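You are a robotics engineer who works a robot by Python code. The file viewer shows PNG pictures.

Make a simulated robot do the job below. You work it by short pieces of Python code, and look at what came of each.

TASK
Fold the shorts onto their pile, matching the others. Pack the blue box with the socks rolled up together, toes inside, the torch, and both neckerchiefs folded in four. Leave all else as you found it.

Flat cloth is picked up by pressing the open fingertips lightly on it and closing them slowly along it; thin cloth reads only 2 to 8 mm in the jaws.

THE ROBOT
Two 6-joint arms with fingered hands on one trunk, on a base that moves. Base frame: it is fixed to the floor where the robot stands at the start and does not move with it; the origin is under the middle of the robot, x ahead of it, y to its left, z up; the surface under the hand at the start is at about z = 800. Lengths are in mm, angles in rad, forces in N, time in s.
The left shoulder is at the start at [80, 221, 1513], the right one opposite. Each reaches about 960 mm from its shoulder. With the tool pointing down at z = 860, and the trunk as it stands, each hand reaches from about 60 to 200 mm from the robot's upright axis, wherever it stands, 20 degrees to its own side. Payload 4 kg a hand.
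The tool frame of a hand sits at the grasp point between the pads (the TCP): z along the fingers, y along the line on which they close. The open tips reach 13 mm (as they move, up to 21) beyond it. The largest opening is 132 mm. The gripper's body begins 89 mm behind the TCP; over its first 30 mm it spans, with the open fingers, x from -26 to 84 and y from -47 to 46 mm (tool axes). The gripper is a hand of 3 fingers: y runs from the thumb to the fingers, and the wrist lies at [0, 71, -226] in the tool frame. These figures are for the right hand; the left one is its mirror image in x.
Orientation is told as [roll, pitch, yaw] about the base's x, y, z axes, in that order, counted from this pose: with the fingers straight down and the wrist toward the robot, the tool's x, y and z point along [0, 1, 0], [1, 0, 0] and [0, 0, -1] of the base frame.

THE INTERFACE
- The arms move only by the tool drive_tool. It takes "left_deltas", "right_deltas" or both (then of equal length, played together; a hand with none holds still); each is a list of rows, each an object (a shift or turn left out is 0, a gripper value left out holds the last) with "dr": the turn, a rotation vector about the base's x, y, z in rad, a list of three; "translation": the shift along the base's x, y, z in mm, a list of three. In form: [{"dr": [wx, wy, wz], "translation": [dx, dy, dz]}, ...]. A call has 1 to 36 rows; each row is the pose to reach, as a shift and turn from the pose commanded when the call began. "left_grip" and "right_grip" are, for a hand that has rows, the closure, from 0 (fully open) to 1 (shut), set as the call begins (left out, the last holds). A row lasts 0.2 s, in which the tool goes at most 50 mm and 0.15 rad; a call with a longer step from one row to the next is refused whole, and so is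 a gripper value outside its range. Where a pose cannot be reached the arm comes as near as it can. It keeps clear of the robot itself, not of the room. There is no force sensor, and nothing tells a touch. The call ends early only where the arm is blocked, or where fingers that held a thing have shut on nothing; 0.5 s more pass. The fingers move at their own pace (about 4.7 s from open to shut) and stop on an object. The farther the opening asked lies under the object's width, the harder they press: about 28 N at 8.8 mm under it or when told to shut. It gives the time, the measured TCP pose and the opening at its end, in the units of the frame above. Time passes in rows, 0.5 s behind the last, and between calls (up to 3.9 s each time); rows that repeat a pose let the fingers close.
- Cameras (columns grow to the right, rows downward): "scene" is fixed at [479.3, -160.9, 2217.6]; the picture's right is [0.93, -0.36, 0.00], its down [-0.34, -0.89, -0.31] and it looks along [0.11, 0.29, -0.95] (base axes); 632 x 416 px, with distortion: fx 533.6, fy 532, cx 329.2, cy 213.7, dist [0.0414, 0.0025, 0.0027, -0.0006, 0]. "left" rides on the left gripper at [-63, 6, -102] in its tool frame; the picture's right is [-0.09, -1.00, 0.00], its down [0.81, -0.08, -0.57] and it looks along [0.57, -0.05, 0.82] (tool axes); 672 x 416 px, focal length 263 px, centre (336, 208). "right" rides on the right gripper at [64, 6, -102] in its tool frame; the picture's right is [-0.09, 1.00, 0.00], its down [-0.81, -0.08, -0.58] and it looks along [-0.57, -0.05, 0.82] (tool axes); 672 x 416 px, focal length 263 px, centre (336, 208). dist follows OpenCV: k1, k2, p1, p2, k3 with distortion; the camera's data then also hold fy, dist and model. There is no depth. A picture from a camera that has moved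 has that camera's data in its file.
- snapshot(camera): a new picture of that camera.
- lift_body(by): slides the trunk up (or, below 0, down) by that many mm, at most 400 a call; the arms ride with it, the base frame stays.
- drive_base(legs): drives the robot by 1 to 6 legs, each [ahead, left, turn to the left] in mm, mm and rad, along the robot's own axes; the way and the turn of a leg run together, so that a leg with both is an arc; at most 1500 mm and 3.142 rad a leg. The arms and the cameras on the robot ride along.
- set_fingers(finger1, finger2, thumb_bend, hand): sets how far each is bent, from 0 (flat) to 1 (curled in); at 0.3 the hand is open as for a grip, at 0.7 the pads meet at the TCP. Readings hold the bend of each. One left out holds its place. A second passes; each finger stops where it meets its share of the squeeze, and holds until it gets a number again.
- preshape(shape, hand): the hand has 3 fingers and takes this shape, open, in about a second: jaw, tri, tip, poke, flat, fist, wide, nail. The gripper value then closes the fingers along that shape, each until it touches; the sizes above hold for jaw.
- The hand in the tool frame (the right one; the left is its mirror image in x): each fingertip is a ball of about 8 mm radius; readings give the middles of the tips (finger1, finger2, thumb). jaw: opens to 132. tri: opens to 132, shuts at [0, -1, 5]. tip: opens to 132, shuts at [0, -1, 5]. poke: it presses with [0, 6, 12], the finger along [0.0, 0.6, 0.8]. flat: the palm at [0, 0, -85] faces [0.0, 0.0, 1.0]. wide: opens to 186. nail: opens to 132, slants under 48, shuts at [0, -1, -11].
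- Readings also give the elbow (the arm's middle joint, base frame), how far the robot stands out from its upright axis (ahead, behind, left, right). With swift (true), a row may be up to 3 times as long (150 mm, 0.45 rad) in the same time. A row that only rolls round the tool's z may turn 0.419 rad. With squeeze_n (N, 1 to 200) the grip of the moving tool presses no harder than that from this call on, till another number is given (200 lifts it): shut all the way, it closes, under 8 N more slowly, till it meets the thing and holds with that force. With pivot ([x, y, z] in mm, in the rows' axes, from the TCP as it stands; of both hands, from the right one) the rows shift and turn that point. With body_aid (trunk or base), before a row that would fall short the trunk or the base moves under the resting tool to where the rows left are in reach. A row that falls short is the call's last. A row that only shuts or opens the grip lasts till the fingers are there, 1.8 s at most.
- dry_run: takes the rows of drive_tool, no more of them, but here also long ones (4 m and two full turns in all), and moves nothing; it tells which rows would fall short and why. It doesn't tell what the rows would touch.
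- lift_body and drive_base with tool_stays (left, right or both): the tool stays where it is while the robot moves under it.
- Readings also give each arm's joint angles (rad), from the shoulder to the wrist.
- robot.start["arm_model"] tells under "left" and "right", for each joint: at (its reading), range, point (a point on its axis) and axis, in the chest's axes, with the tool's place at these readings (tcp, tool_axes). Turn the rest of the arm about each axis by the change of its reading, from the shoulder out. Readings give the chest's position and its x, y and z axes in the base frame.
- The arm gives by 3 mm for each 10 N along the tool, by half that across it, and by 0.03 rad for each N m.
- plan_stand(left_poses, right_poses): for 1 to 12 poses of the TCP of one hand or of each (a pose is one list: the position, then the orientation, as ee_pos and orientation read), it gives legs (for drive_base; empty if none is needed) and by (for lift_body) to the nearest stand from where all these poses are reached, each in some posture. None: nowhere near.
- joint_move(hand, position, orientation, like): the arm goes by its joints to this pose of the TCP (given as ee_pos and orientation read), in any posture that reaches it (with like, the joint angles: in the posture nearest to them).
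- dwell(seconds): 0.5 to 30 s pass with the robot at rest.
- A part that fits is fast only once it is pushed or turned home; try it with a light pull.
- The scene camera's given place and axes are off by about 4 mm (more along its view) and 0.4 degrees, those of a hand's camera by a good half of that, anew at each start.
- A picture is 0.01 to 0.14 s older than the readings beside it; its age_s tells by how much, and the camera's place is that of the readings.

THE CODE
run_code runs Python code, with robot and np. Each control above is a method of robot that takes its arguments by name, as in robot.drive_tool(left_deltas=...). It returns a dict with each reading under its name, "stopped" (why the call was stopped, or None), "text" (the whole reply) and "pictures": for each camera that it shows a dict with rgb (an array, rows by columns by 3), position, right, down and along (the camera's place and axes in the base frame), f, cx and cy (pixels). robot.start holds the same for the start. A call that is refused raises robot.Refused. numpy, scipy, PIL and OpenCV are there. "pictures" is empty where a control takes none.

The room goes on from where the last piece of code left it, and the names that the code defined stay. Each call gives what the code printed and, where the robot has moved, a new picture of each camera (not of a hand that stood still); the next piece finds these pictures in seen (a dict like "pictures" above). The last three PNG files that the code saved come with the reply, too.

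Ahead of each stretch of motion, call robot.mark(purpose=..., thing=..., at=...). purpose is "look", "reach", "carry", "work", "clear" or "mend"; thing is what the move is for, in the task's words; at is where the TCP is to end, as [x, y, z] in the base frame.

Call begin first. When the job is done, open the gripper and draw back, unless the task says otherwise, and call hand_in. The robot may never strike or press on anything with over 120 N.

Request:
begin()

```text
The code runs in /workdir/runs/start0.
t: 0.0
left_ee_pos: [728.3, 221.1, 982.7]
left_orientation: [0.0, -0.499, 0.0]
left_gripper_width: 132.0
left_shape: jaw
left_bend: [0.3, 0.3, 0.3]
left_fingertips: [[-11.7, 74.8, 5.2], [11.6, 74.2, 4.9], [0.0, -75.1, 4.5]]
left_joint angles: [0.0, 0.639, 0.0, 0.991, 0.0, -1.826, 0.0]
left_elbow: [334.0, 221.0, 1235.0]
right_ee_pos: [666.3, -147.2, 991.5]
right_orientation: [0.0, 0.003, 0.0]
right_gripper_width: 132.0
right_shape: jaw
right_bend: [0.3, 0.3, 0.3]
right_fingertips: [[11.3, 74.2, 4.5], [-12.0, 73.9, 4.9], [0.2, -75.4, 4.5]]
right_joint angles: [-0.112, 0.99, 0.0, 0.337, 0.08, -2.019, 0.12]
right_elbow: [412.0, -183.0, 1339.0]
trunk travel left (down, up): [-766.0, 74.0]
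robot x, y, heading: [-3.1, -0.7, -0.005]
stands out: [810.0, 290.0, 290.0, 300.0]
chest position: [5.9, 0.3, 1513.3]
chest axes: [[1.0, 0.0, -0.0039], [0.0, 1.0, -0.0002], [0.0039, 0.0002, 1.0]]
at 0 s; pictures: scene, right, left
```

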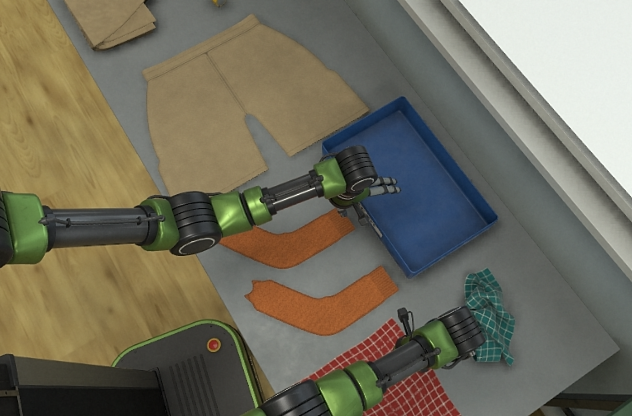

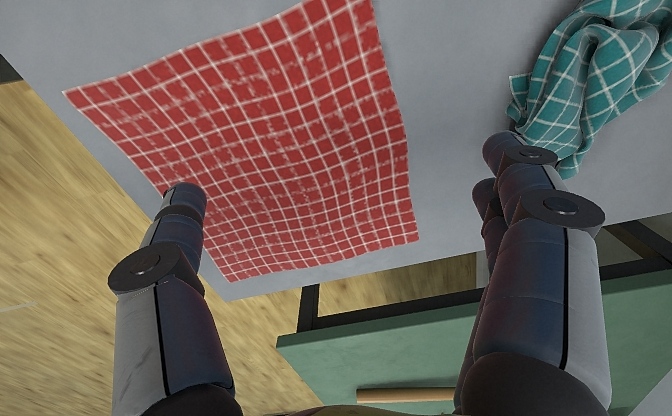

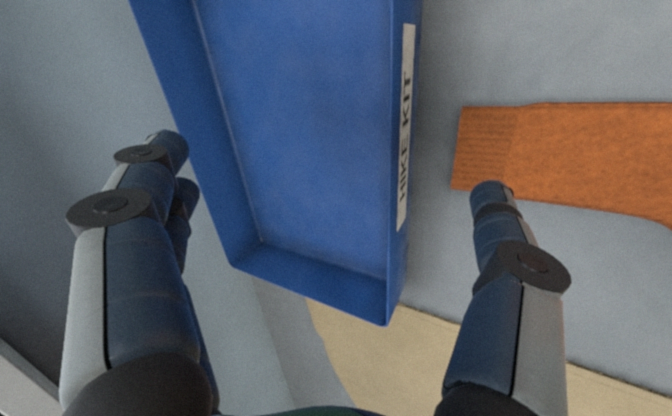

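```python
import json
from PIL import Image
s=robot.start
for k,v in s.items():
    if k not in('pictures','text'): print(k,v)
for c,p in s['pictures'].items():
    print(c,{k:v for k,v in p.items() if k!='rgb'})
im=Image.fromarray(s['pictures']['scene']['rgb']); im.resize((im.width*3,im.height*3),Image.LANCZOS).save('scene0.png')
print([m for m in dir(robot) if not m.startswith('_')])
```

```text
stopped None
t 0.0
left_ee_pos [728.3, 221.1, 982.7]
left_orientation [0.0, -0.499, 0.0]
left_gripper_width 132.0
left_shape jaw
left_bend [0.3, 0.3, 0.3]
left_fingertips [[-11.7, 74.8, 5.2], [11.6, 74.2, 4.9], [0.0, -75.1, 4.5]]
left_joint angles [0.0, 0.639, 0.0, 0.991, 0.0, -1.826, 0.0]
left_elbow [334.0, 221.0, 1235.0]
right_ee_pos [666.3, -147.2, 991.5]
right_orientation [0.0, 0.003, 0.0]
right_gripper_width 132.0
right_shape jaw
right_bend [0.3, 0.3, 0.3]
right_fingertips [[11.3, 74.2, 4.5], [-12.0, 73.9, 4.9], [0.2, -75.4, 4.5]]
right_joint angles [-0.112, 0.99, 0.0, 0.337, 0.08, -2.019, 0.12]
right_elbow [412.0, -183.0, 1339.0]
trunk travel left (down, up) [-766.0, 74.0]
robot x, y, heading [-3.1, -0.7, -0.005]
stands out [810.0, 290.0, 290.0, 300.0]
chest position [5.9, 0.3, 1513.3]
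chest axes [[1.0, 0.0, -0.0039], [0.0, 1.0, -0.0002], [0.0039, 0.0002, 1.0]]
arm_model {'left': {'at': [0.0, 0.63879, 0.0, 0.99152, -0.00052, -1.82561, -0.00087], 'range': [[-1.8675, 1.8675], [-1.15192, 2.16421], [0.0, 0.0], [0.03491, 2.56563], [-2.86234, 2.86234], [-2.00713, 2.00713], [-3.00197, 3.00197]], 'point': [[73.7, 220.5, 104.1], [74.1, 220.5, 0.5], [141.5, 220.5, -89.6], [329.2, 220.6, -276.9], [440.9, 220.6, -307.9], [673.0, 220.6, -293.1], [659.6, 220.6, -361.9]], 'axis': [[-0.0039, -0.0002, 1.0], [0.0, -1.0, -0.0002], [0.0, 0.0, 0.0], [0.0, -1.0, -0.0002], [-0.998, 0.0, -0.0634], [0.0, -1.0, -0.0008], [0.1903, -0.0008, 0.9817]], 'slides': [False, False, False, False, False, False, False], 'tcp': [720.6, 220.7, -524.7], 'tool_axes': [[0.0007, 1.0, 0.0007], [0.8744, -0.001, 0.4853], [0.4853, 0.0002, -0.8744]]}, 'right': {'at': [-0.11188, 0.98995, 0.0, 0.3365, 0.07994, -2.019, 0.1206], 'range': [[-1.8675, 1.8675], [-1.15192, 2.16421], [0.0, 0.0], [0.03491, 2.56563], [-2.86234, 2.86234], [-2.00713, 2.00713], [-3.00197, 3.00197]], 'point': [[73.7, -221.2, 104.0], [74.1, -221.2, 0.4], [167.8, -210.7, -61.0], [407.0, -183.8, -172.3], [503.6, -173.0, -235.3], [728.1, -147.7, -290.6], [683.4, -147.7, -344.5]], 'axis': [[0.0039, 0.0002, -1.0], [0.1117, -0.9937, 0.0002], [0.0, 0.0, 0.0], [0.1117, -0.9937, 0.0002], [0.9652, 0.1084, -0.2381], [0.0924, -0.9927, -0.0773], [-0.6389, 0.0005, -0.7693]], 'slides': [False, False, False, False, False, False, False], 'tcp': [658.6, -147.6, -516.6], 'tool_axes': [[0.0002, 1.0, 0.0004], [1.0, -0.0002, 0.0051], [0.0051, 0.0004, -1.0]]}}
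scene {'position': array([ 479.3, -160.9, 2217.6]), 'right': array([ 0.9339, -0.3575,  0.    ]), 'down': array([-0.3398, -0.8876, -0.3111]), 'along': array([ 0.1112,  0.2905, -0.9504]), 'f': 533.6, 'cx': 329.2, 'cy': 213.7, 'fy': 532.0, 'dist': array([ 0.0414,  0.0025,  0.0027, -0.0006,  0.    ]), 'model': 'radial', 'age_s': 0.079}
right {'position': array([ 672. ,  -83.8, 1092.5]), 'right': array([ 0.9957, -0.0927, -0.0018]), 'down': array([-0.0747, -0.814 ,  0.576 ]), 'along': array([-0.055 , -0.5734, -0.8174]), 'f': 262.8, 'cx': 336.0, 'cy': 208.0, 'age_s': 0.041}
left {'position': array([ 685.3,  157.2, 1075.9]), 'right': array([-0.8741, -0.0925, -0.4769]), 'down': array([-0.3415,  0.8151,  0.4679]), 'along': array([ 0.3455,  0.5719, -0.744 ]), 'f': 262.8, 'cx': 336.0, 'cy': 208.0, 'age_s': 0.046}
['Refused', 'start']
at 0 s; pictures: scene0.png
```

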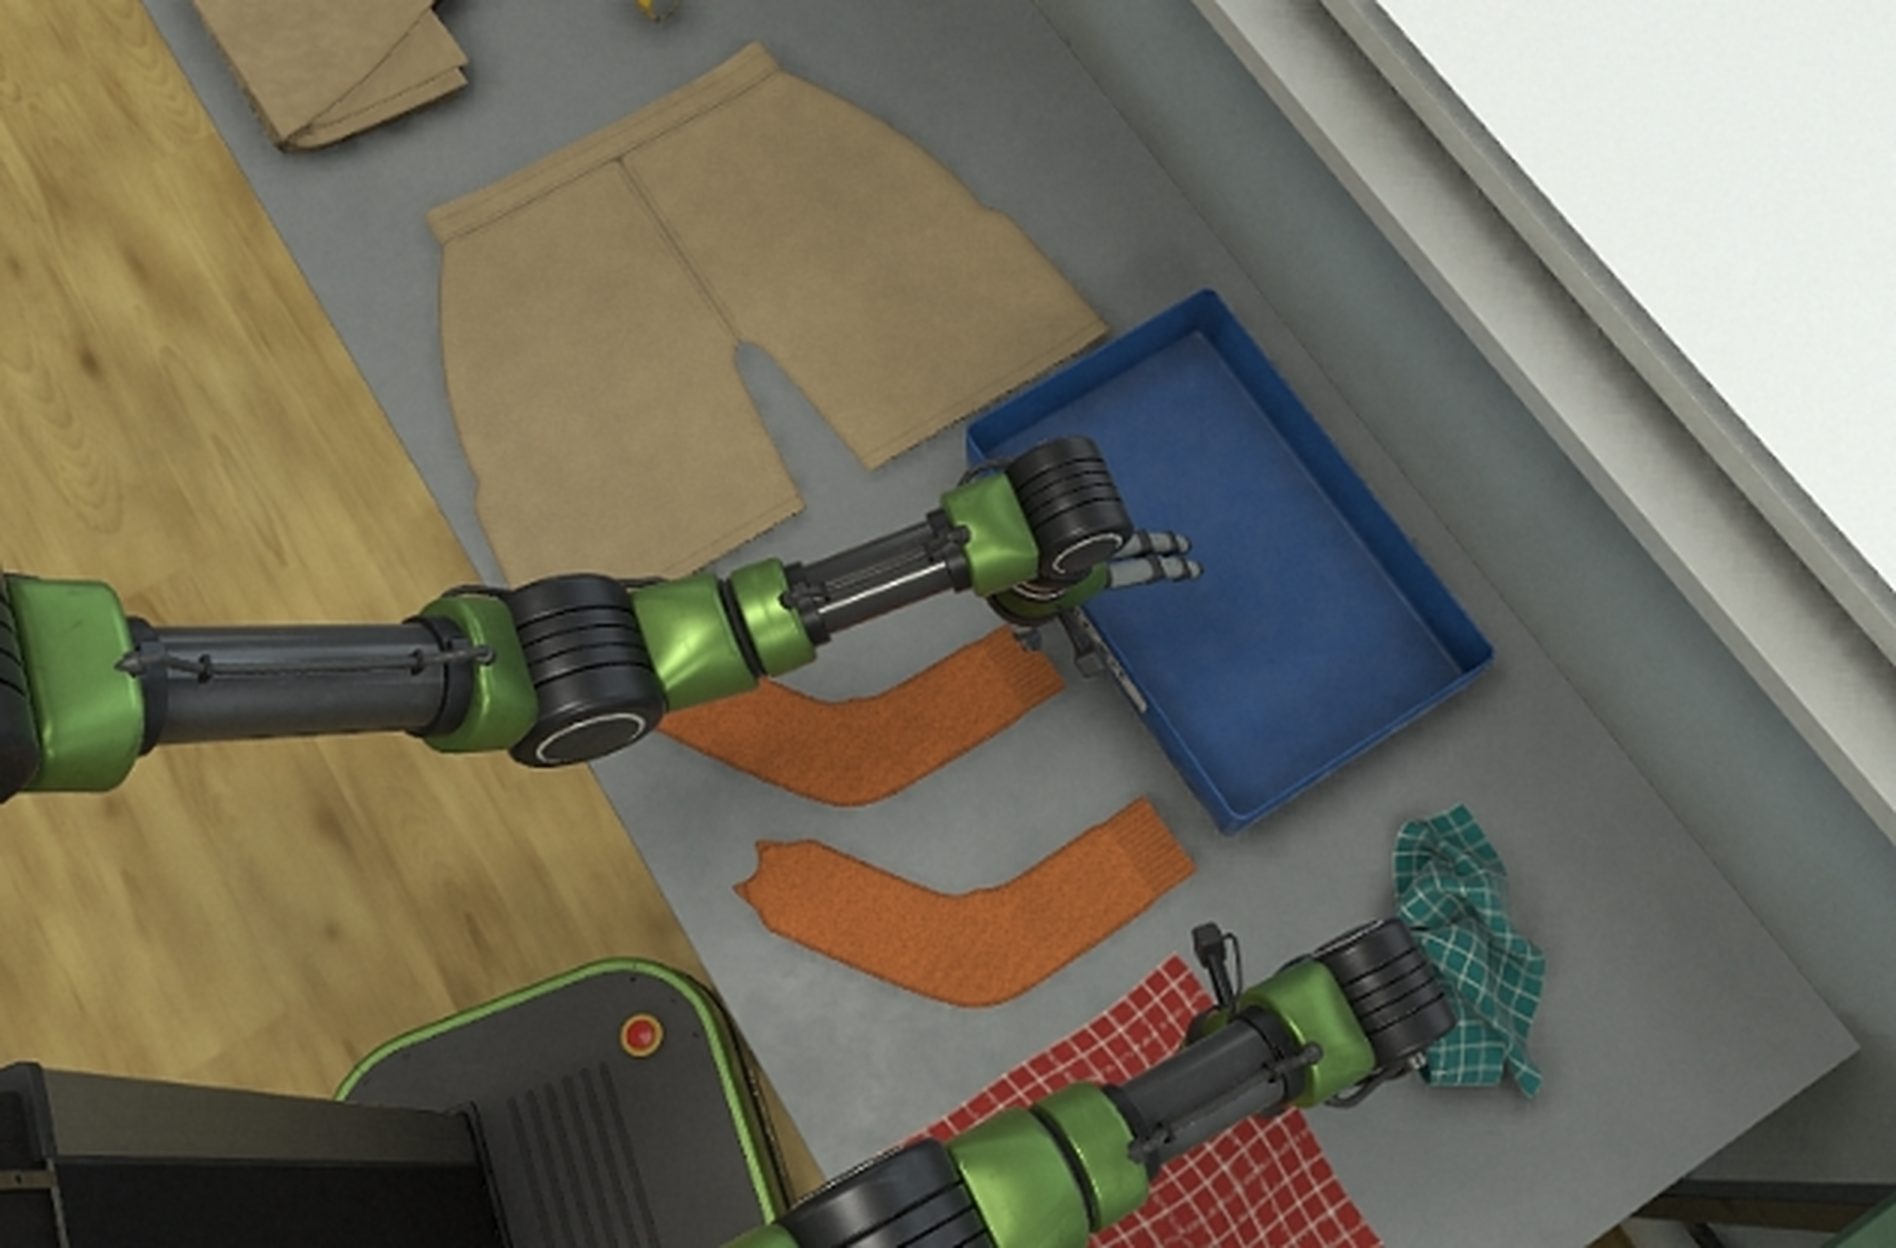

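```python
import cv2
from PIL import Image, ImageDraw
from scipy.spatial.transform import Rotation as Rot
np.set_printoptions(precision=1,suppress=True)
def proj(p,P):
    P=np.asarray(P,float); d=P-np.asarray(p['position'])
    z=d@np.asarray(p['along']); x=d@np.asarray(p['right'])/z; y=d@np.asarray(p['down'])/z
    if p.get('dist') is not None:
        k1,k2,p1,p2,k3=p['dist']; r2=x*x+y*y; g=1+k1*r2+k2*r2**2+k3*r2**3
        x,y=x*g+2*p1*x*y+p2*(r2+2*x*x), y*g+p1*(r2+2*y*y)+2*p2*x*y
    u=p['cx']+p['f']*x; v=p['cy']+p.get('fy',p['f'])*y
    u=np.where(z>0,u,-1e4); v=np.where(z>0,v,-1e4)
    return np.stack([u,v],-1)
def ray(p,u,v):
    x=(u-p['cx'])/p['f']; y=(v-p['cy'])/p.get('fy',p['f'])
    if p.get('dist') is not None:
        K=np.eye(3); x,y=cv2.undistortPoints(np.array([[[x,y]]],float),K,np.asarray(p['dist'],float))[0,0]
    d=np.asarray(p['along'])+x*np.asarray(p['right'])+y*np.asarray(p['down']); return d/np.linalg.norm(d)
def unp(p,u,v,z=800):
    d=ray(p,u,v); o=np.asarray(p['position']); return o+d*(z-o[2])/d[2]
def tri(*obs):
    A=np.zeros((3,3)); b=np.zeros(3)
    for p,u,v in obs:
        d=ray(p,u,v); M=np.eye(3)-np.outer(d,d); A+=M; b+=M@np.asarray(p['position'])
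    X=np.linalg.solve(A,b)
    return X,[float(np.linalg.norm(proj(p,X)-[u,v])) for p,u,v in obs]
def ortho(p,x0,x1,y0,y1,z=800,s=1.0,name=None,grid=50,pts=None):
    # picture: up = +x, left = +y
    H=int((x1-x0)*s); W=int((y1-y0)*s)
    xs=x1-(np.arange(H)+.5)/s; ys=y1-(np.arange(W)+.5)/s
    X,Y=np.meshgrid(xs,ys,indexing='ij'); P=np.stack([X,Y,np.full_like(X,z)],-1)
    uv=proj(p,P).astype(np.float32)
    im=cv2.remap(np.ascontiguousarray(p['rgb']),uv[...,0],uv[...,1],cv2.INTER_CUBIC)
    if name:
        I=Image.fromarray(im); D=ImageDraw.Draw(I,'RGBA')
        if grid:
            for x in np.arange(np.ceil(x0/grid)*grid,x1,grid):
                r=(x1-x)*s; D.line([(0,r),(W,r)],fill=(255,255,255,55)); D.text((2,r),str(int(x)),fill=(255,255,0,255))
            for y in np.arange(np.ceil(y0/grid)*grid,y1,grid):
                c=(y1-y)*s; D.line([(c,0),(c,H)],fill=(255,255,255,55)); D.text((c+2,2),str(int(y)),fill=(255,255,0,255))
        if pts is not None:
            for q in pts:
                c=(y1-q[1])*s; r=(x1-q[0])*s; D.ellipse([c-3,r-3,c+3,r+3],outline=(255,0,255,255))
        I.save(name)
    return im
def big(p,name,k=2,box=None):
    im=Image.fromarray(p['rgb'])
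    if box: im=im.crop(box)
    im.resize((int(im.width*k),int(im.height*k)),Image.LANCZOS).save(name)
P0=s['pictures']
ortho(P0['scene'],150,1300,-550,1250,name='o1.png',s=1.0,grid=100)
ortho(P0['right'],200,1000,-600,100,name='o2.png',s=1.3)
print(tri((P0['scene'],1178/3,955/3),(P0['right'],368,-8)))
```

```text
(array([705.2, -57.4, 751.2]), [1.5848962018247692, 5.244045365199077])
at 0 s; pictures: o1.png, o2.png
```

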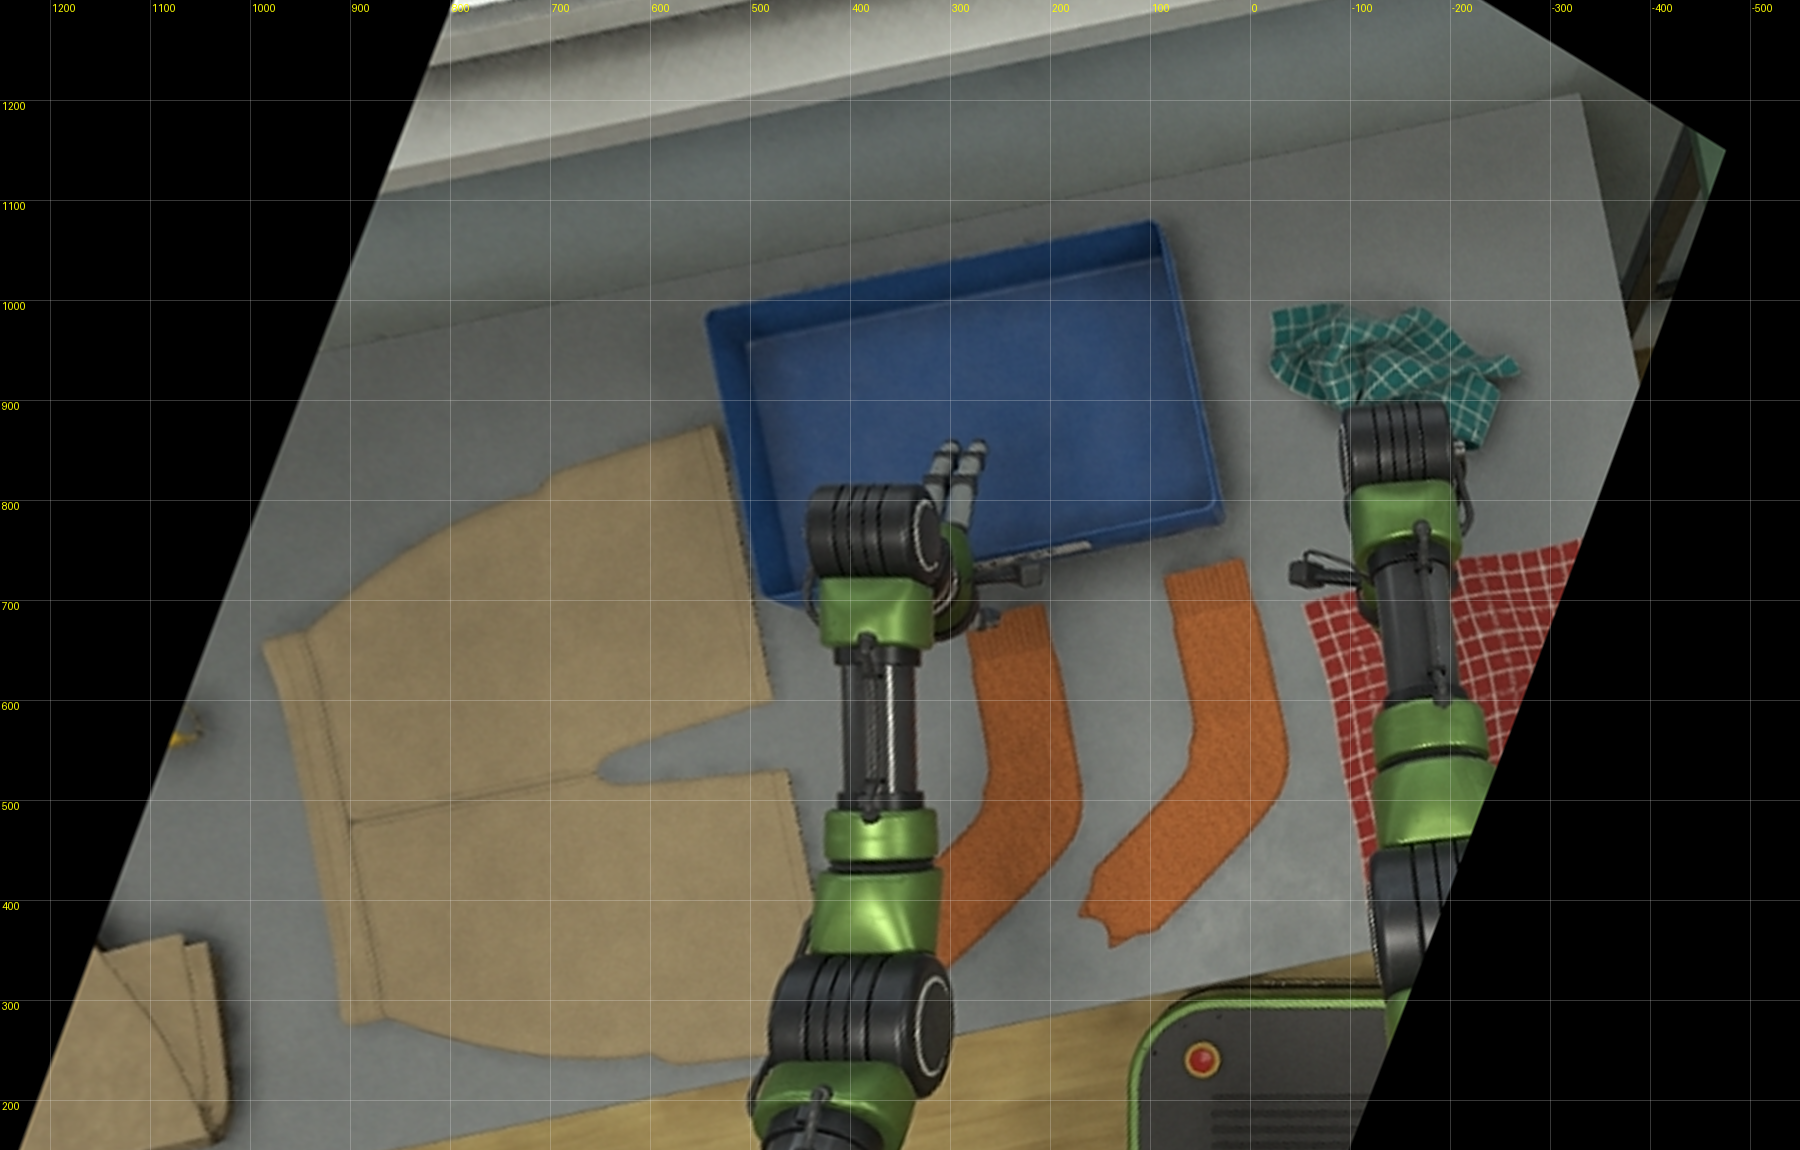

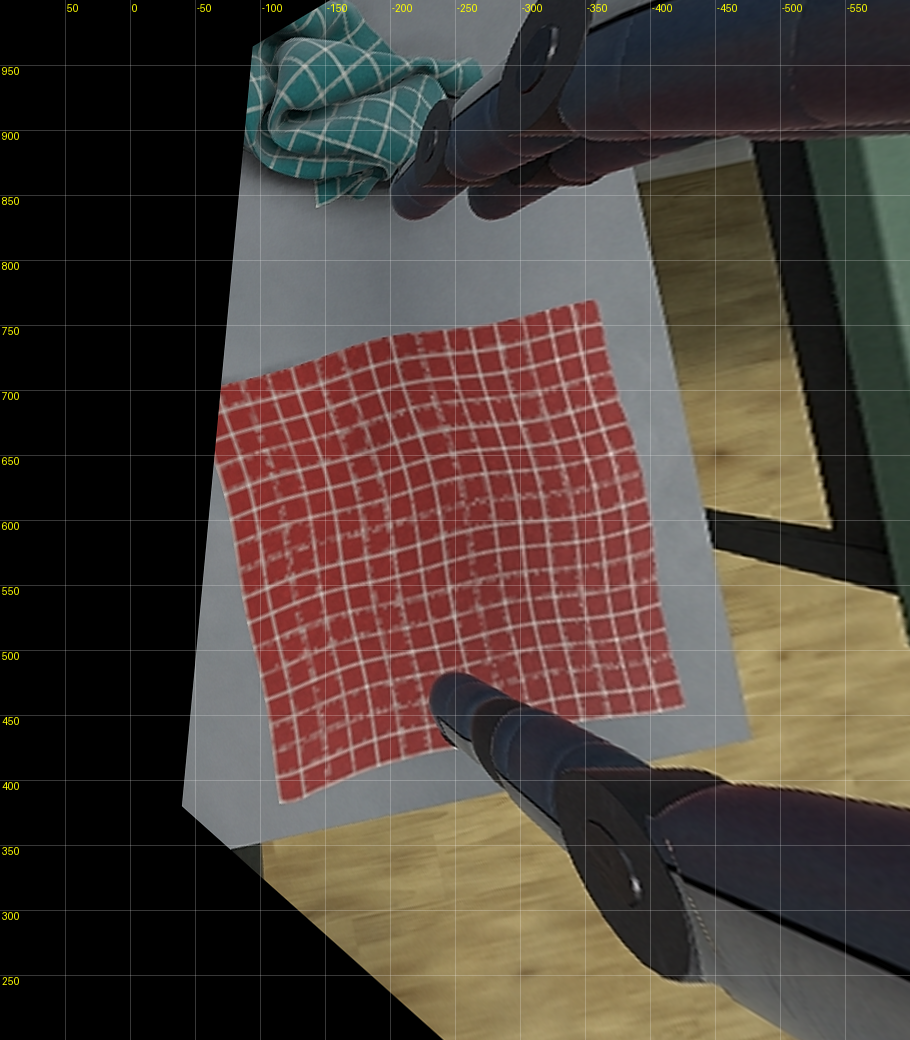

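```python
sc=P0['scene']
e1=unp(sc,142/3,0); e2=unp(sc,825/3,1175/3); b1=unp(sc,1858/3,1047/3); b2=unp(sc,1035/3,0)
print(e1,e2,b1,b2, np.arctan2(e2[0]-e1[0],e1[1]-e2[1]), np.arctan2(b1[0]-b2[0],b2[1]-b1[1]))
A=0.2
RT=Rot.from_euler('z',A).as_matrix()
def W(p): return RT@np.asarray(p,float)      # table -> base
def Tb(p): return RT.T@np.asarray(p,float)   # base -> table
def tcam(p):
    q=dict(p)
    for k in('position','right','down','along'): q[k]=Tb(p[k])
    return q
ortho(tcam(sc),250,1200,-600,1200,name='o1.png',s=1.0,grid=100)
ortho(tcam(sc),280,700,800,1250,z=820,name='o2.png',s=2.5,grid=50)
```

```text
[  69.4 1258.   800. ] [ 350.5 -117.9  800. ] [1205.5 -329.8  800. ] [951.1 929.5 800. ] 0.2015504940919052 0.19938930837869198
at 0 s; pictures: o1.png, o2.png
```

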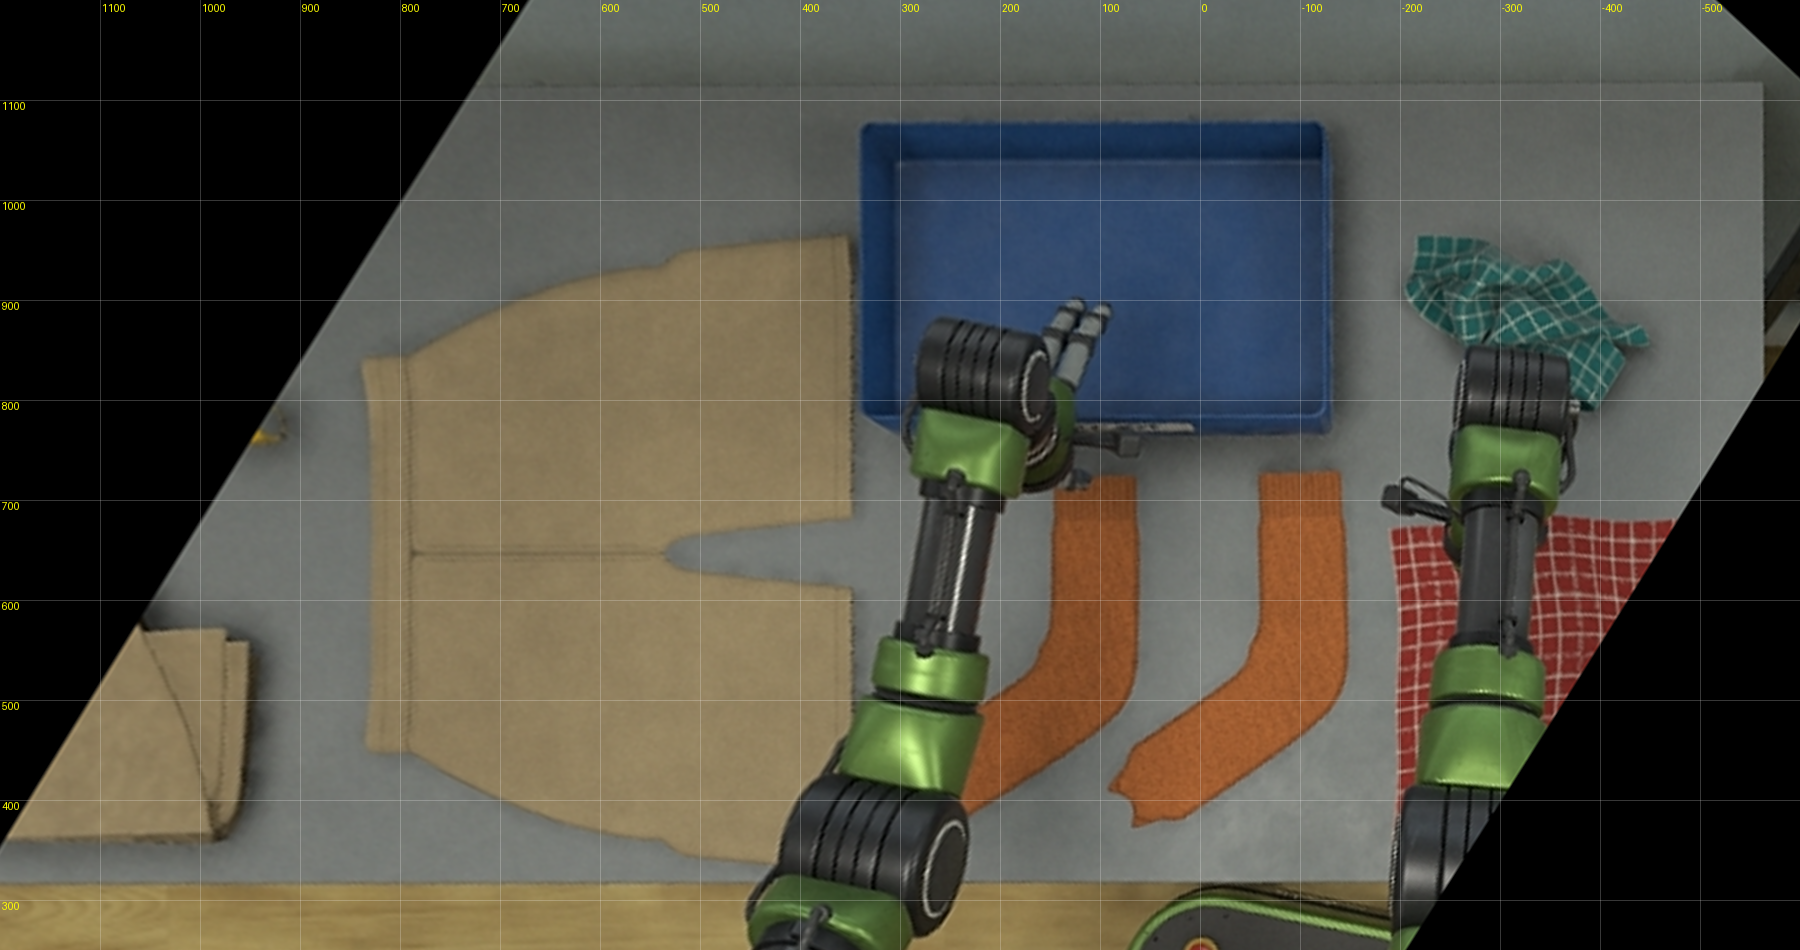

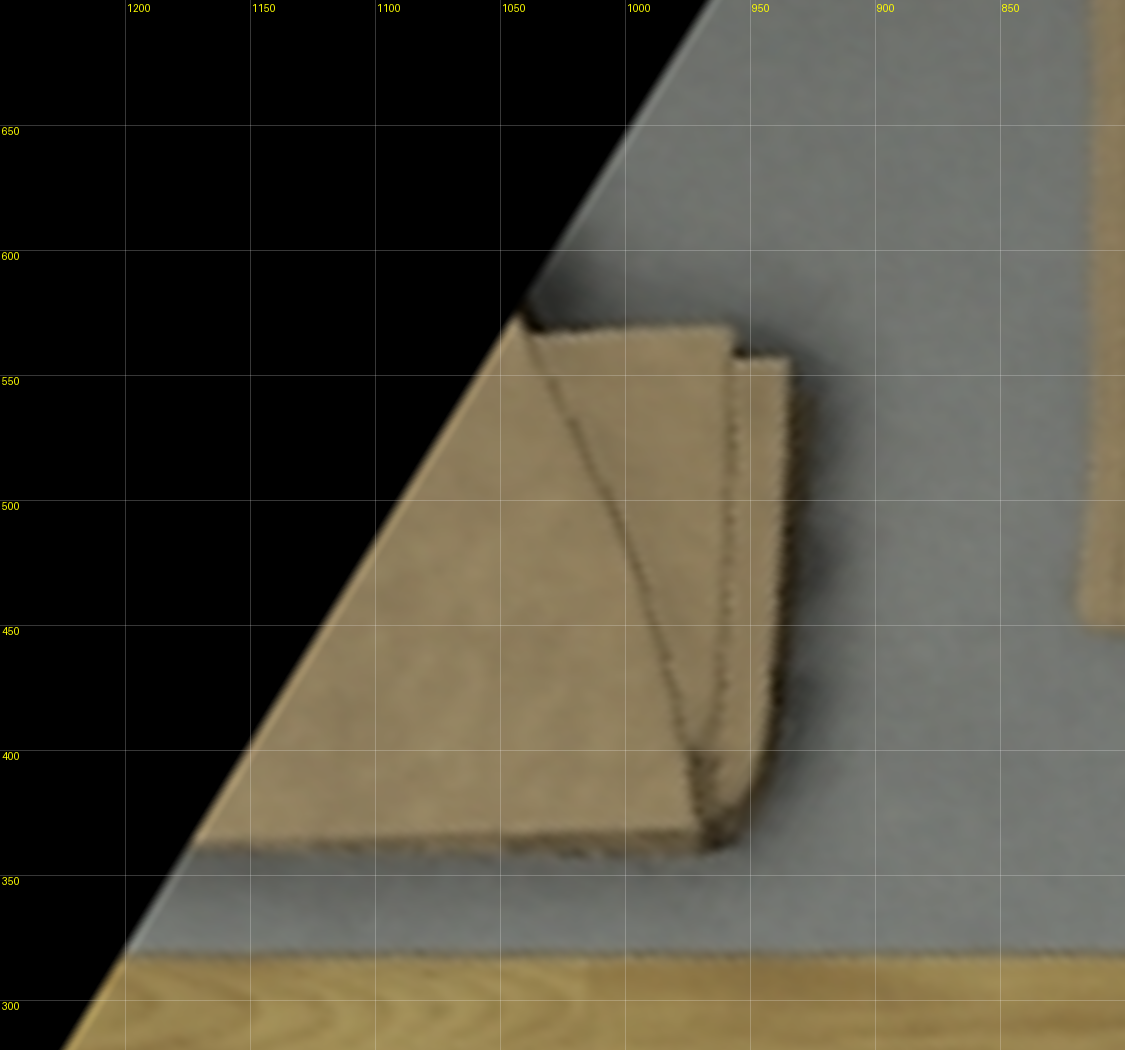

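```python
from scipy.optimize import least_squares
AM=s['arm_model']; JI=[0,1,3,4,5,6]
R0=np.array([[0,1,0],[1,0,0],[0,0,-1.]]).T
def rv(a,t): 
    a=np.asarray(a,float); a=a/np.linalg.norm(a); K=np.array([[0,-a[2],a[1]],[a[2],0,-a[0]],[-a[1],a[0],0]])
    return np.eye(3)+np.sin(t)*K+(1-np.cos(t))*K@K
def fk(h,q,full=False):
    m=AM[h]; R=np.eye(3); t=np.zeros(3); pts=[]; axs=[]
    for j,qq in zip(JI,q):
        p=np.array(m['point'][j]); a=np.array(m['axis'][j])
        pts.append(R@p+t); axs.append(R@a)
        Rj=rv(a,qq-m['at'][j]); t=R@(p-Rj@p)+t; R=R@Rj
    pos=R@np.array(m['tcp'])+t; Rt=R@np.array(m['tool_axes']).T
    return (pos,Rt,np.array(pts),np.array(axs)) if full else (pos,Rt)
LO={h:np.array([AM[h]['range'][j][0] for j in JI]) for h in AM}; HI={h:np.array([AM[h]['range'][j][1] for j in JI]) for h in AM}
def ik(h,pos,Rt,q0,it=60):
    q=np.array(q0,float)
    for i in range(it):
        p,R,pts,axs=fk(h,q,True)
        e=np.r_[(pos-p)/300,Rot.from_matrix(Rt@R.T).as_rotvec()]
        n=np.linalg.norm(e)
        if n<2e-4: break
        J=np.vstack([np.cross(axs,p-pts).T/300,axs.T])
        dq=J.T@np.linalg.solve(J@J.T+1e-3*np.eye(6),e); mx=np.abs(dq).max()
        if mx>0.4: dq*=0.4/mx
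        q=q+dq
    return q,n
def margin(h,q): return float(np.minimum(q-LO[h],HI[h]-q).min())
def ori2R(o): return Rot.from_euler('xyz',o).as_matrix()@R0
def R2ori(R): return Rot.from_matrix(R@R0.T).as_euler('xyz')
def Rtool(yaw,pitch=0,roll=0):  # table frame
    return Rot.from_euler('xyz',[roll,pitch,yaw]).as_matrix()@R0
def stand_chest(u,v,th=0,z=1513):  # chest pose in the table frame
    Rc=Rot.from_euler('z',th).as_matrix(); return np.array([u,v,z])+Rc@np.array([9,1,0]),Rc@Rot.from_euler('y',0.0039).as_matrix()
def ikT(h,pos,Rt,ch,q0):
    c,Rc=ch; return ik(h,Rc.T@(np.asarray(pos,float)-c),Rc.T@Rt,q0)
for h in AM:
    q=np.array(s[h+'_joint angles'])[JI]; p,R=fk(h,q); Rc=np.array(s['chest axes']).T
    print(h,Rc@p+s['chest position'],s[h+'_ee_pos'],R2ori(Rc@R).round(3).tolist())
def best(h,pos,Rt,ch):
    out=[]
    for q0 in ([0,.6,1,0,-1.5,0],[0,.6,1,1,-1.2,1],[0,.6,1,-1,-1.2,-1],[0,.6,1,1,-1.2,-1.5],[0,.6,1,-1,-1.2,1.5],[0,.6,1,0,-1,2.8],[0,.6,1,0,-1,-2.8]):
        q,n=ikT(h,pos,Rt,ch,q0,)
        if n<2e-3 and q[4]<0: out.append((margin(h,q),q))
    return max(out,key=lambda a:a[0]) if out else (-9,None)
for zc in(1513,1400,1300):
  ch=stand_chest(0,0,0,zc); print('chest',zc)
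  for yaw in (0,-0.8,-1.57,-2.3,0.8,1.57,2.3):
    print(yaw,[round(best('left',[x,221,815],Rtool(yaw),ch)[0],2) for x in range(300,1000,80)])
```

```text
left [724.3 220.9 985.7] [728.3, 221.1, 982.7] [0.0, -0.502, 0.0]
right [ 662.7 -147.2  994.3] [666.3, -147.2, 991.5] [0.001, -0.002, 0.0]
chest 1513
0 [-0.08, -0.08, -0.03, 0.16, -9, -9, -9, -9, -9]
-0.8 [0.05, 0.06, 0.11, 0.24, -9, -9, -9, -9, -9]
-1.57 [0.4, 0.42, 0.46, 0.53, 0.33, -9, -9, -9, -9]
-2.3 [0.66, 0.86, 0.93, 0.97, 0.83, -9, -9, -9, -9]
0.8 [0.05, 0.06, 0.11, 0.24, -9, -9, -9, -9, -9]
1.57 [0.4, 0.42, 0.46, 0.54, 0.34, -9, -9, -9, -9]
2.3 [0.66, 0.86, 0.93, 0.97, 0.83, -9, -9, -9, -9]
chest 1400
0 [-0.41, -0.42, -0.38, -0.28, -0.05, -9, -9, -9, -9]
-0.8 [-0.24, -0.24, -0.2, -0.12, 0.04, -9, -9, -9, -9]
-1.57 [0.15, 0.17, 0.2, 0.26, 0.36, 0.37, -9, -9, -9]
-2.3 [0.39, 0.53, 0.66, 0.69, 0.76, 0.89, -9, -9, -9]
0.8 [-0.24, -0.24, -0.2, -0.12, 0.04, -9, -9, -9, -9]
1.57 [0.15, 0.17, 0.2, 0.26, 0.36, 0.37, -9, -9, -9]
2.3 [0.39, 0.53, 0.66, 0.69, 0.76, 0.89, -9, -9, -9]
chest 1300
0 [-0.71, -0.71, -0.66, -0.57, -0.4, -9, -9, -9, -9]
-0.8 [-0.5, -0.48, -0.44, -0.36, -0.23, 0.06, -9, -9, -9]
-1.57 [-0.08, -0.06, -0.02, 0.05, 0.14, 0.29, -9, -9, -9]
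-2.3 [0.11, 0.27, 0.41, 0.45, 0.52, 0.64, 0.64, -9, -9]
0.8 [-0.5, -0.48, -0.44, -0.36, -0.23, 0.06, -9, -9, -9]
1.57 [-0.08, -0.05, -0.01, 0.05, 0.14, 0.29, -9, -9, -9]
2.3 [0.11, 0.27, 0.41, 0.45, 0.52, 0.64, 0.64, -9, -9]
at 0 s; pictures: none, as the robot has not moved
```

```python
from scipy.interpolate import CubicSpline, PchipInterpolator
from scipy.spatial.transform import RotationSpline, Slerp
ST=dict(s); CMD={}; LOG=[]
def meas(h): return Tb(ST[h+'_ee_pos']), RT.T@ori2R(ST[h+'_orientation'])
def sync(h=None):
    for k in([h] if h else('left','right')): CMD[k]=meas(k)
sync()
def chestT(): return Tb(ST['chest position']), RT.T@np.array(ST['chest axes']).T
def baseT():
    x,y,th=ST['robot x, y, heading']; p=Tb([x,y,0]); return np.array([p[0],p[1],th-A])
def qnow(h): return np.array(ST[h+'_joint angles'])[JI]
def upd(r):
    for k,v in r.items():
        if k!='pictures': ST[k]=v
    LOG.append({k:v for k,v in r.items() if k not in('pictures','text')})
    if r.get('stopped'): print('STOPPED:',r['stopped'])
    return r
def show(hs=('left','right')):
    for h in hs:
        p,R=meas(h); print(h,'pos',p,'err',p-CMD[h][0],'ori',R2ori(R).round(2).tolist(),'w',ST[h+'_gripper_width'],'q',qnow(h).round(2).tolist())
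    print('t',ST['t'],'base',baseT().round(3).tolist(),'chest z',ST['chest position'][2])
def dense(start,wps,N=400):
    Ps=np.array([start[0]]+[np.asarray(w[0],float) for w in wps]); Rs=[start[1]]
    for w in wps: Rs.append(w[1] if w[1] is not None else Rs[-1])
    return Ps,Rot.from_matrix(np.array(Rs))
def plan(paths,vmax=40,wmax=0.12,ease=True,n=None,smooth=True,starts=None):
    # paths: {hand:[(pos,R),...]} with equal numbers of waypoints; gives {hand:[(pos,R) per row]}
    D={h:dense((starts or CMD)[h],w) for h,w in paths.items()}
    seg=np.max([np.maximum(np.linalg.norm(np.diff(P,axis=0),axis=1)/vmax,(R[1:]*R[:-1].inv()).magnitude()/wmax) for P,R in D.values()],axis=0)
    T=np.r_[0,np.cumsum(np.maximum(seg,1e-3))]; F={}
    for h,(P,R) in D.items():
        fp=PchipInterpolator(T,P) if smooth and len(T)>2 else (lambda t,P=P:np.stack([np.interp(t,T,P[:,i]) for i in range(3)],-1))
        F[h]=(fp,Slerp(T,R))
    tt=np.linspace(0,T[-1],600); tt[-1]=T[-1]
    c=np.max([np.maximum(np.linalg.norm(np.diff(fp(tt),axis=0),axis=1)/vmax,(fr(tt[1:])*fr(tt[:-1]).inv()).magnitude()/wmax) for fp,fr in F.values()],axis=0)
    C=np.r_[0,np.cumsum(c+1e-9)]
    if n is None: n=max(1,int(np.ceil(C[-1]+(1.6 if ease else 0))))
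    w=np.ones(n)
    if ease and n>=4: w[0]=w[-1]=0.4; w[1]=w[-2]=0.8
    ts=np.clip(np.interp(np.cumsum(w)/w.sum()*C[-1],C,tt),0,T[-1])
    return {h:[(fp(t),fr(t).as_matrix()) for t in ts] for h,(fp,fr) in F.items()}
def deltas(h,poses):
    p0,Rr=CMD[h]
    return [{'translation':W(p-p0).round(2).tolist(),'dr':W(Rot.from_matrix(R@Rr.T).as_rotvec()).round(4).tolist()} for p,R in poses]
def check(pl,ch=None,q0=None,verbose=True):
    out={}
    for h,poses in pl.items():
        q=qnow(h) if q0 is None else q0[h]; mm=[];el=[];dq=0;err=0;Q=[]
        c=ch or chestT()
        for p,R in poses:
            q2,n=ikT(h,p,R,c,q); dq=max(dq,np.abs(q2-q).max()); q=q2; err=max(err,n); mm.append(margin(h,q)); Q.append(q)
            el.append(c[0]+c[1]@fk(h,q,True)[2][2])
        el=np.array(el); out[h]=q
        if verbose: print(h,'rows',len(poses),'min margin %.2f at %d'%(min(mm),int(np.argmin(mm))),'max dq %.2f err %.4f'%(dq,err),'q end',q.round(2).tolist(),'low elbow',el[el[:,2].argmin()])
    return out
def dry(pl):
    r=robot.dry_run(**{h+'_deltas':deltas(h,p[:36]) for h,p in pl.items()}); print(r['text']); return r
def run(pl,grip=None,**kw):
    n=len(next(iter(pl.values()))); r=None
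    k=int(np.ceil(n/36)); cuts=np.linspace(0,n,k+1).astype(int)
    for a,b in zip(cuts[:-1],cuts[1:]):
        args={h+'_deltas':deltas(h,p[a:b]) for h,p in pl.items()}
        if grip and a==0:
            for h,g in grip.items(): args[h+'_grip']=float(g)
        r=upd(robot.drive_tool(**args,**kw))
        for h,p in pl.items(): CMD[h]=(np.array(p[b-1][0]),p[b-1][1])
        if r.get('stopped'):
            print(r['text'][:600]); [sync(h) for h in pl]; break
    return r
def mark(purpose,thing,at): robot.mark(purpose=purpose,thing=thing,at=[float(round(x)) for x in W(at)])
def snap(c):
    r=robot.snapshot(camera=c); return tcam(r['pictures'][c])
print(unp(sc,470/3,1105/3,250),unp(sc,640/3,1033/3,250),unp(sc,690/3,975/3,250))
show()
pl=plan({'left':[([500,480,1080],Rtool(-0.5,-0.15)),([170,780,1060],Rtool(-0.95))]})
check(pl); dry(pl)
```

```text
[-60.8 122.7 250. ] [147.3 129.1 250. ] [222.9 172.4 250. ]
left pos [757.7  72.  982.7] err [0. 0. 0.] ori [-0.0, -0.5, -0.2] w 132.0 q [0.0, 0.64, 0.99, 0.0, -1.83, 0.0]
right pos [ 623.8 -276.6  991.5] err [0. 0. 0.] ori [0.0, 0.0, -0.2] w 132.0 q [-0.11, 0.99, 0.34, 0.08, -2.02, 0.12]
t 0.0 base [-3.177, -0.07, -0.205] chest z 1513.3
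left rows 26 min margin -0.33 at 9 max dq 0.13 err 0.0001 q end [1.6, 0.45, 1.5, -0.48, -1.44, -2.42] low elbow [ 223.6  325.9 1172.8]
left hand would fall short: row 3, 4, 5, 6, 7, 8, 9, 10, 11, 12, 13, 14, 15, 16, 17, 18, 19, 20, 21, 22, 23, 24, 25, 26 (row 3: joint 5 at its end (1 is at the shoulder); short by 4.0 mm and 0.0 rad; another posture of the arm reaches the last pose; with body_aid the robot looks for a place from which the rows are in reach)
left fingertips at the last pose, as now bent (base frame): [[56.0, 739.0, 1056.0], [72.0, 756.0, 1056.0], [-45.0, 849.0, 1057.0]]
at 0 s; pictures: scene
```

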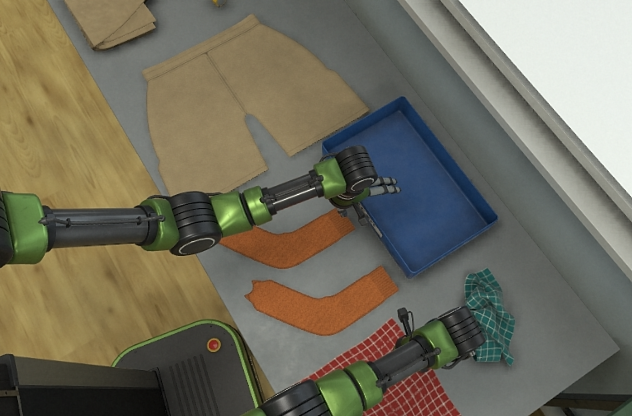

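```python
def fkT(h,q,ch=None):
    c,Rc=ch or chestT(); p,R=fk(h,q); return c+Rc@p,Rc@R
def jway(h,pos,R,qseed=None,k=12,lift=0,ch=None,q0=None,start=None):
    # waypoints of a straight joint-space path from the commanded pose to (pos,R)
    ch=ch or chestT(); st=start or CMD[h]
    qa,_=ikT(h,st[0],st[1],ch,qnow(h) if q0 is None else q0)
    qb,n=ikT(h,pos,R,ch,qa if qseed is None else qseed)
    assert n<2e-3 and margin(h,qb)>0,(n,qb)
    out=[]
    for t in np.linspace(0,1,k+1)[1:]:
        p,Rr=fkT(h,qa+(qb-qa)*t,ch); out.append((p+[0,0,lift*np.sin(np.pi*t)],Rr))
    out[-1]=(np.array(pos,float),R); return out
w=jway('left',[170,780,1060],Rtool(-0.95),[1.6,0.45,1.5,-0.48,-1.44,-2.42],lift=20)
print(np.array([p for p,R in w]))
pl=plan({'left':w},vmax=48,wmax=0.14); check(pl)
r=robot.dry_run(left_deltas=deltas('left',pl['left'])); print(r['text'])
if 'would fall short' not in r['text']:
    mark('look','the pile of shorts and the torch',[170,780,1060]); r=run(pl); show()
    big(r['pictures']['left'],'a.png',2.5)
```

```text
[[ 776.4  148.3  996.3]
 [ 781.9  227.8 1009.4]
 [ 773.8  308.5 1021.4]
 [ 751.9  388.5 1031.5]
 [ 716.7  465.7 1039.4]
 [ 668.6  538.4 1045.1]
 [ 608.3  604.6 1048.7]
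 [ 536.8  662.7 1050.7]
 [ 455.4  710.8 1051.9]
 [ 365.8  747.3 1053.2]
 [ 269.9  770.8 1055.5]
 [ 170.   780.  1060. ]]
left rows 24 min margin 0.20 at 0 max dq 0.12 err 0.0001 q end [1.6, 0.45, 1.5, -0.48, -1.44, -2.42] low elbow [ 155.5  395.8 1192.8]
every row is in reach
left fingertips at the last pose, as now bent (base frame): [[56.0, 739.0, 1056.0], [72.0, 756.0, 1056.0], [-45.0, 849.0, 1057.0]]
left pos [ 168.8  780.1 1061.3] err [-1.2  0.1  1.3] ori [-0.0, 0.0, -0.95] w 132.0 q [1.61, 0.45, 1.52, -0.47, -1.44, -2.43]
right pos [ 621.9 -275.5  992.3] err [-1.9  1.1  0.8] ori [-0.0, 0.0, -0.2] w 132.0 q [-0.11, 1.0, 0.31, 0.08, -2.01, 0.12]
t 6.0 base [-3.177, -0.07, -0.205] chest z 1513.3
Traceback (most recent call last):
  File "code6", line 20, in <module>
    big(r['pictures']['left'],'a.png',2.5)
        ~~~~~~~~~~~~~^^^^^^^^
KeyError: 'left'
at 6 s; pictures: scene, left
```

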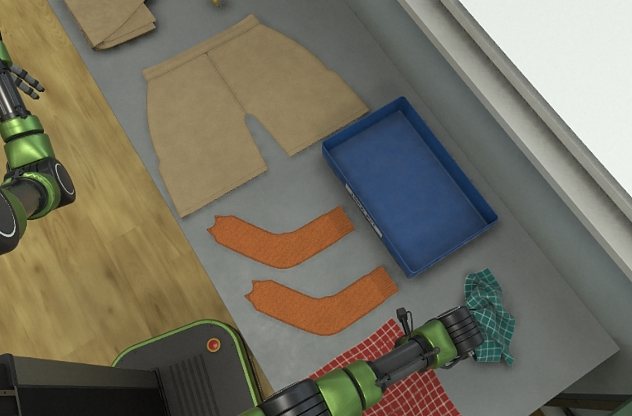

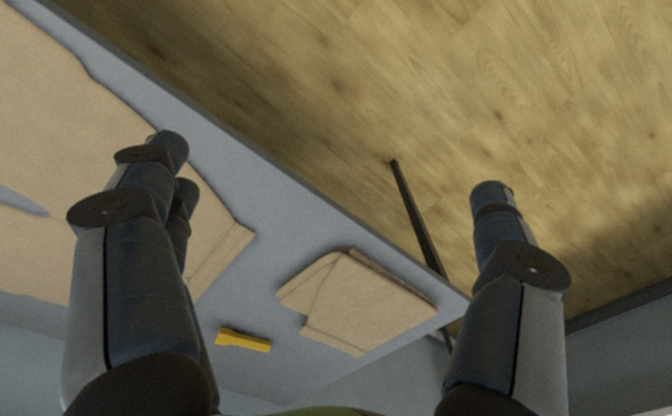

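```python
def snapn(c,n=4):
    ps=[snap(c) for i in range(n)]; p=dict(ps[-1]); p['rgb']=np.mean([q['rgb'] for q in ps],0).round().astype(np.uint8); return p
L1=snapn('left'); S1=snapn('scene')
im=Image.fromarray(L1['rgb']).crop((190,220,490,400)).resize((1500,900),Image.LANCZOS).rotate(180); im.save('a.png')
ortho(L1,280,950,700,1500,z=825,name='o2.png',s=1.6,grid=50)
ortho(S1,280,1150,-600,1200,name='o1.png',s=1.0,grid=100)
print(unp(L1,392,161,0),unp(L1,470,299,800),L1['position'])
```

```text
[ 353.7 1292.9    0. ] [ 307.2 1292.   800. ] [ 121.4  738.1 1164.2]
at 6 s; pictures: a.png, o2.png, o1.png
```

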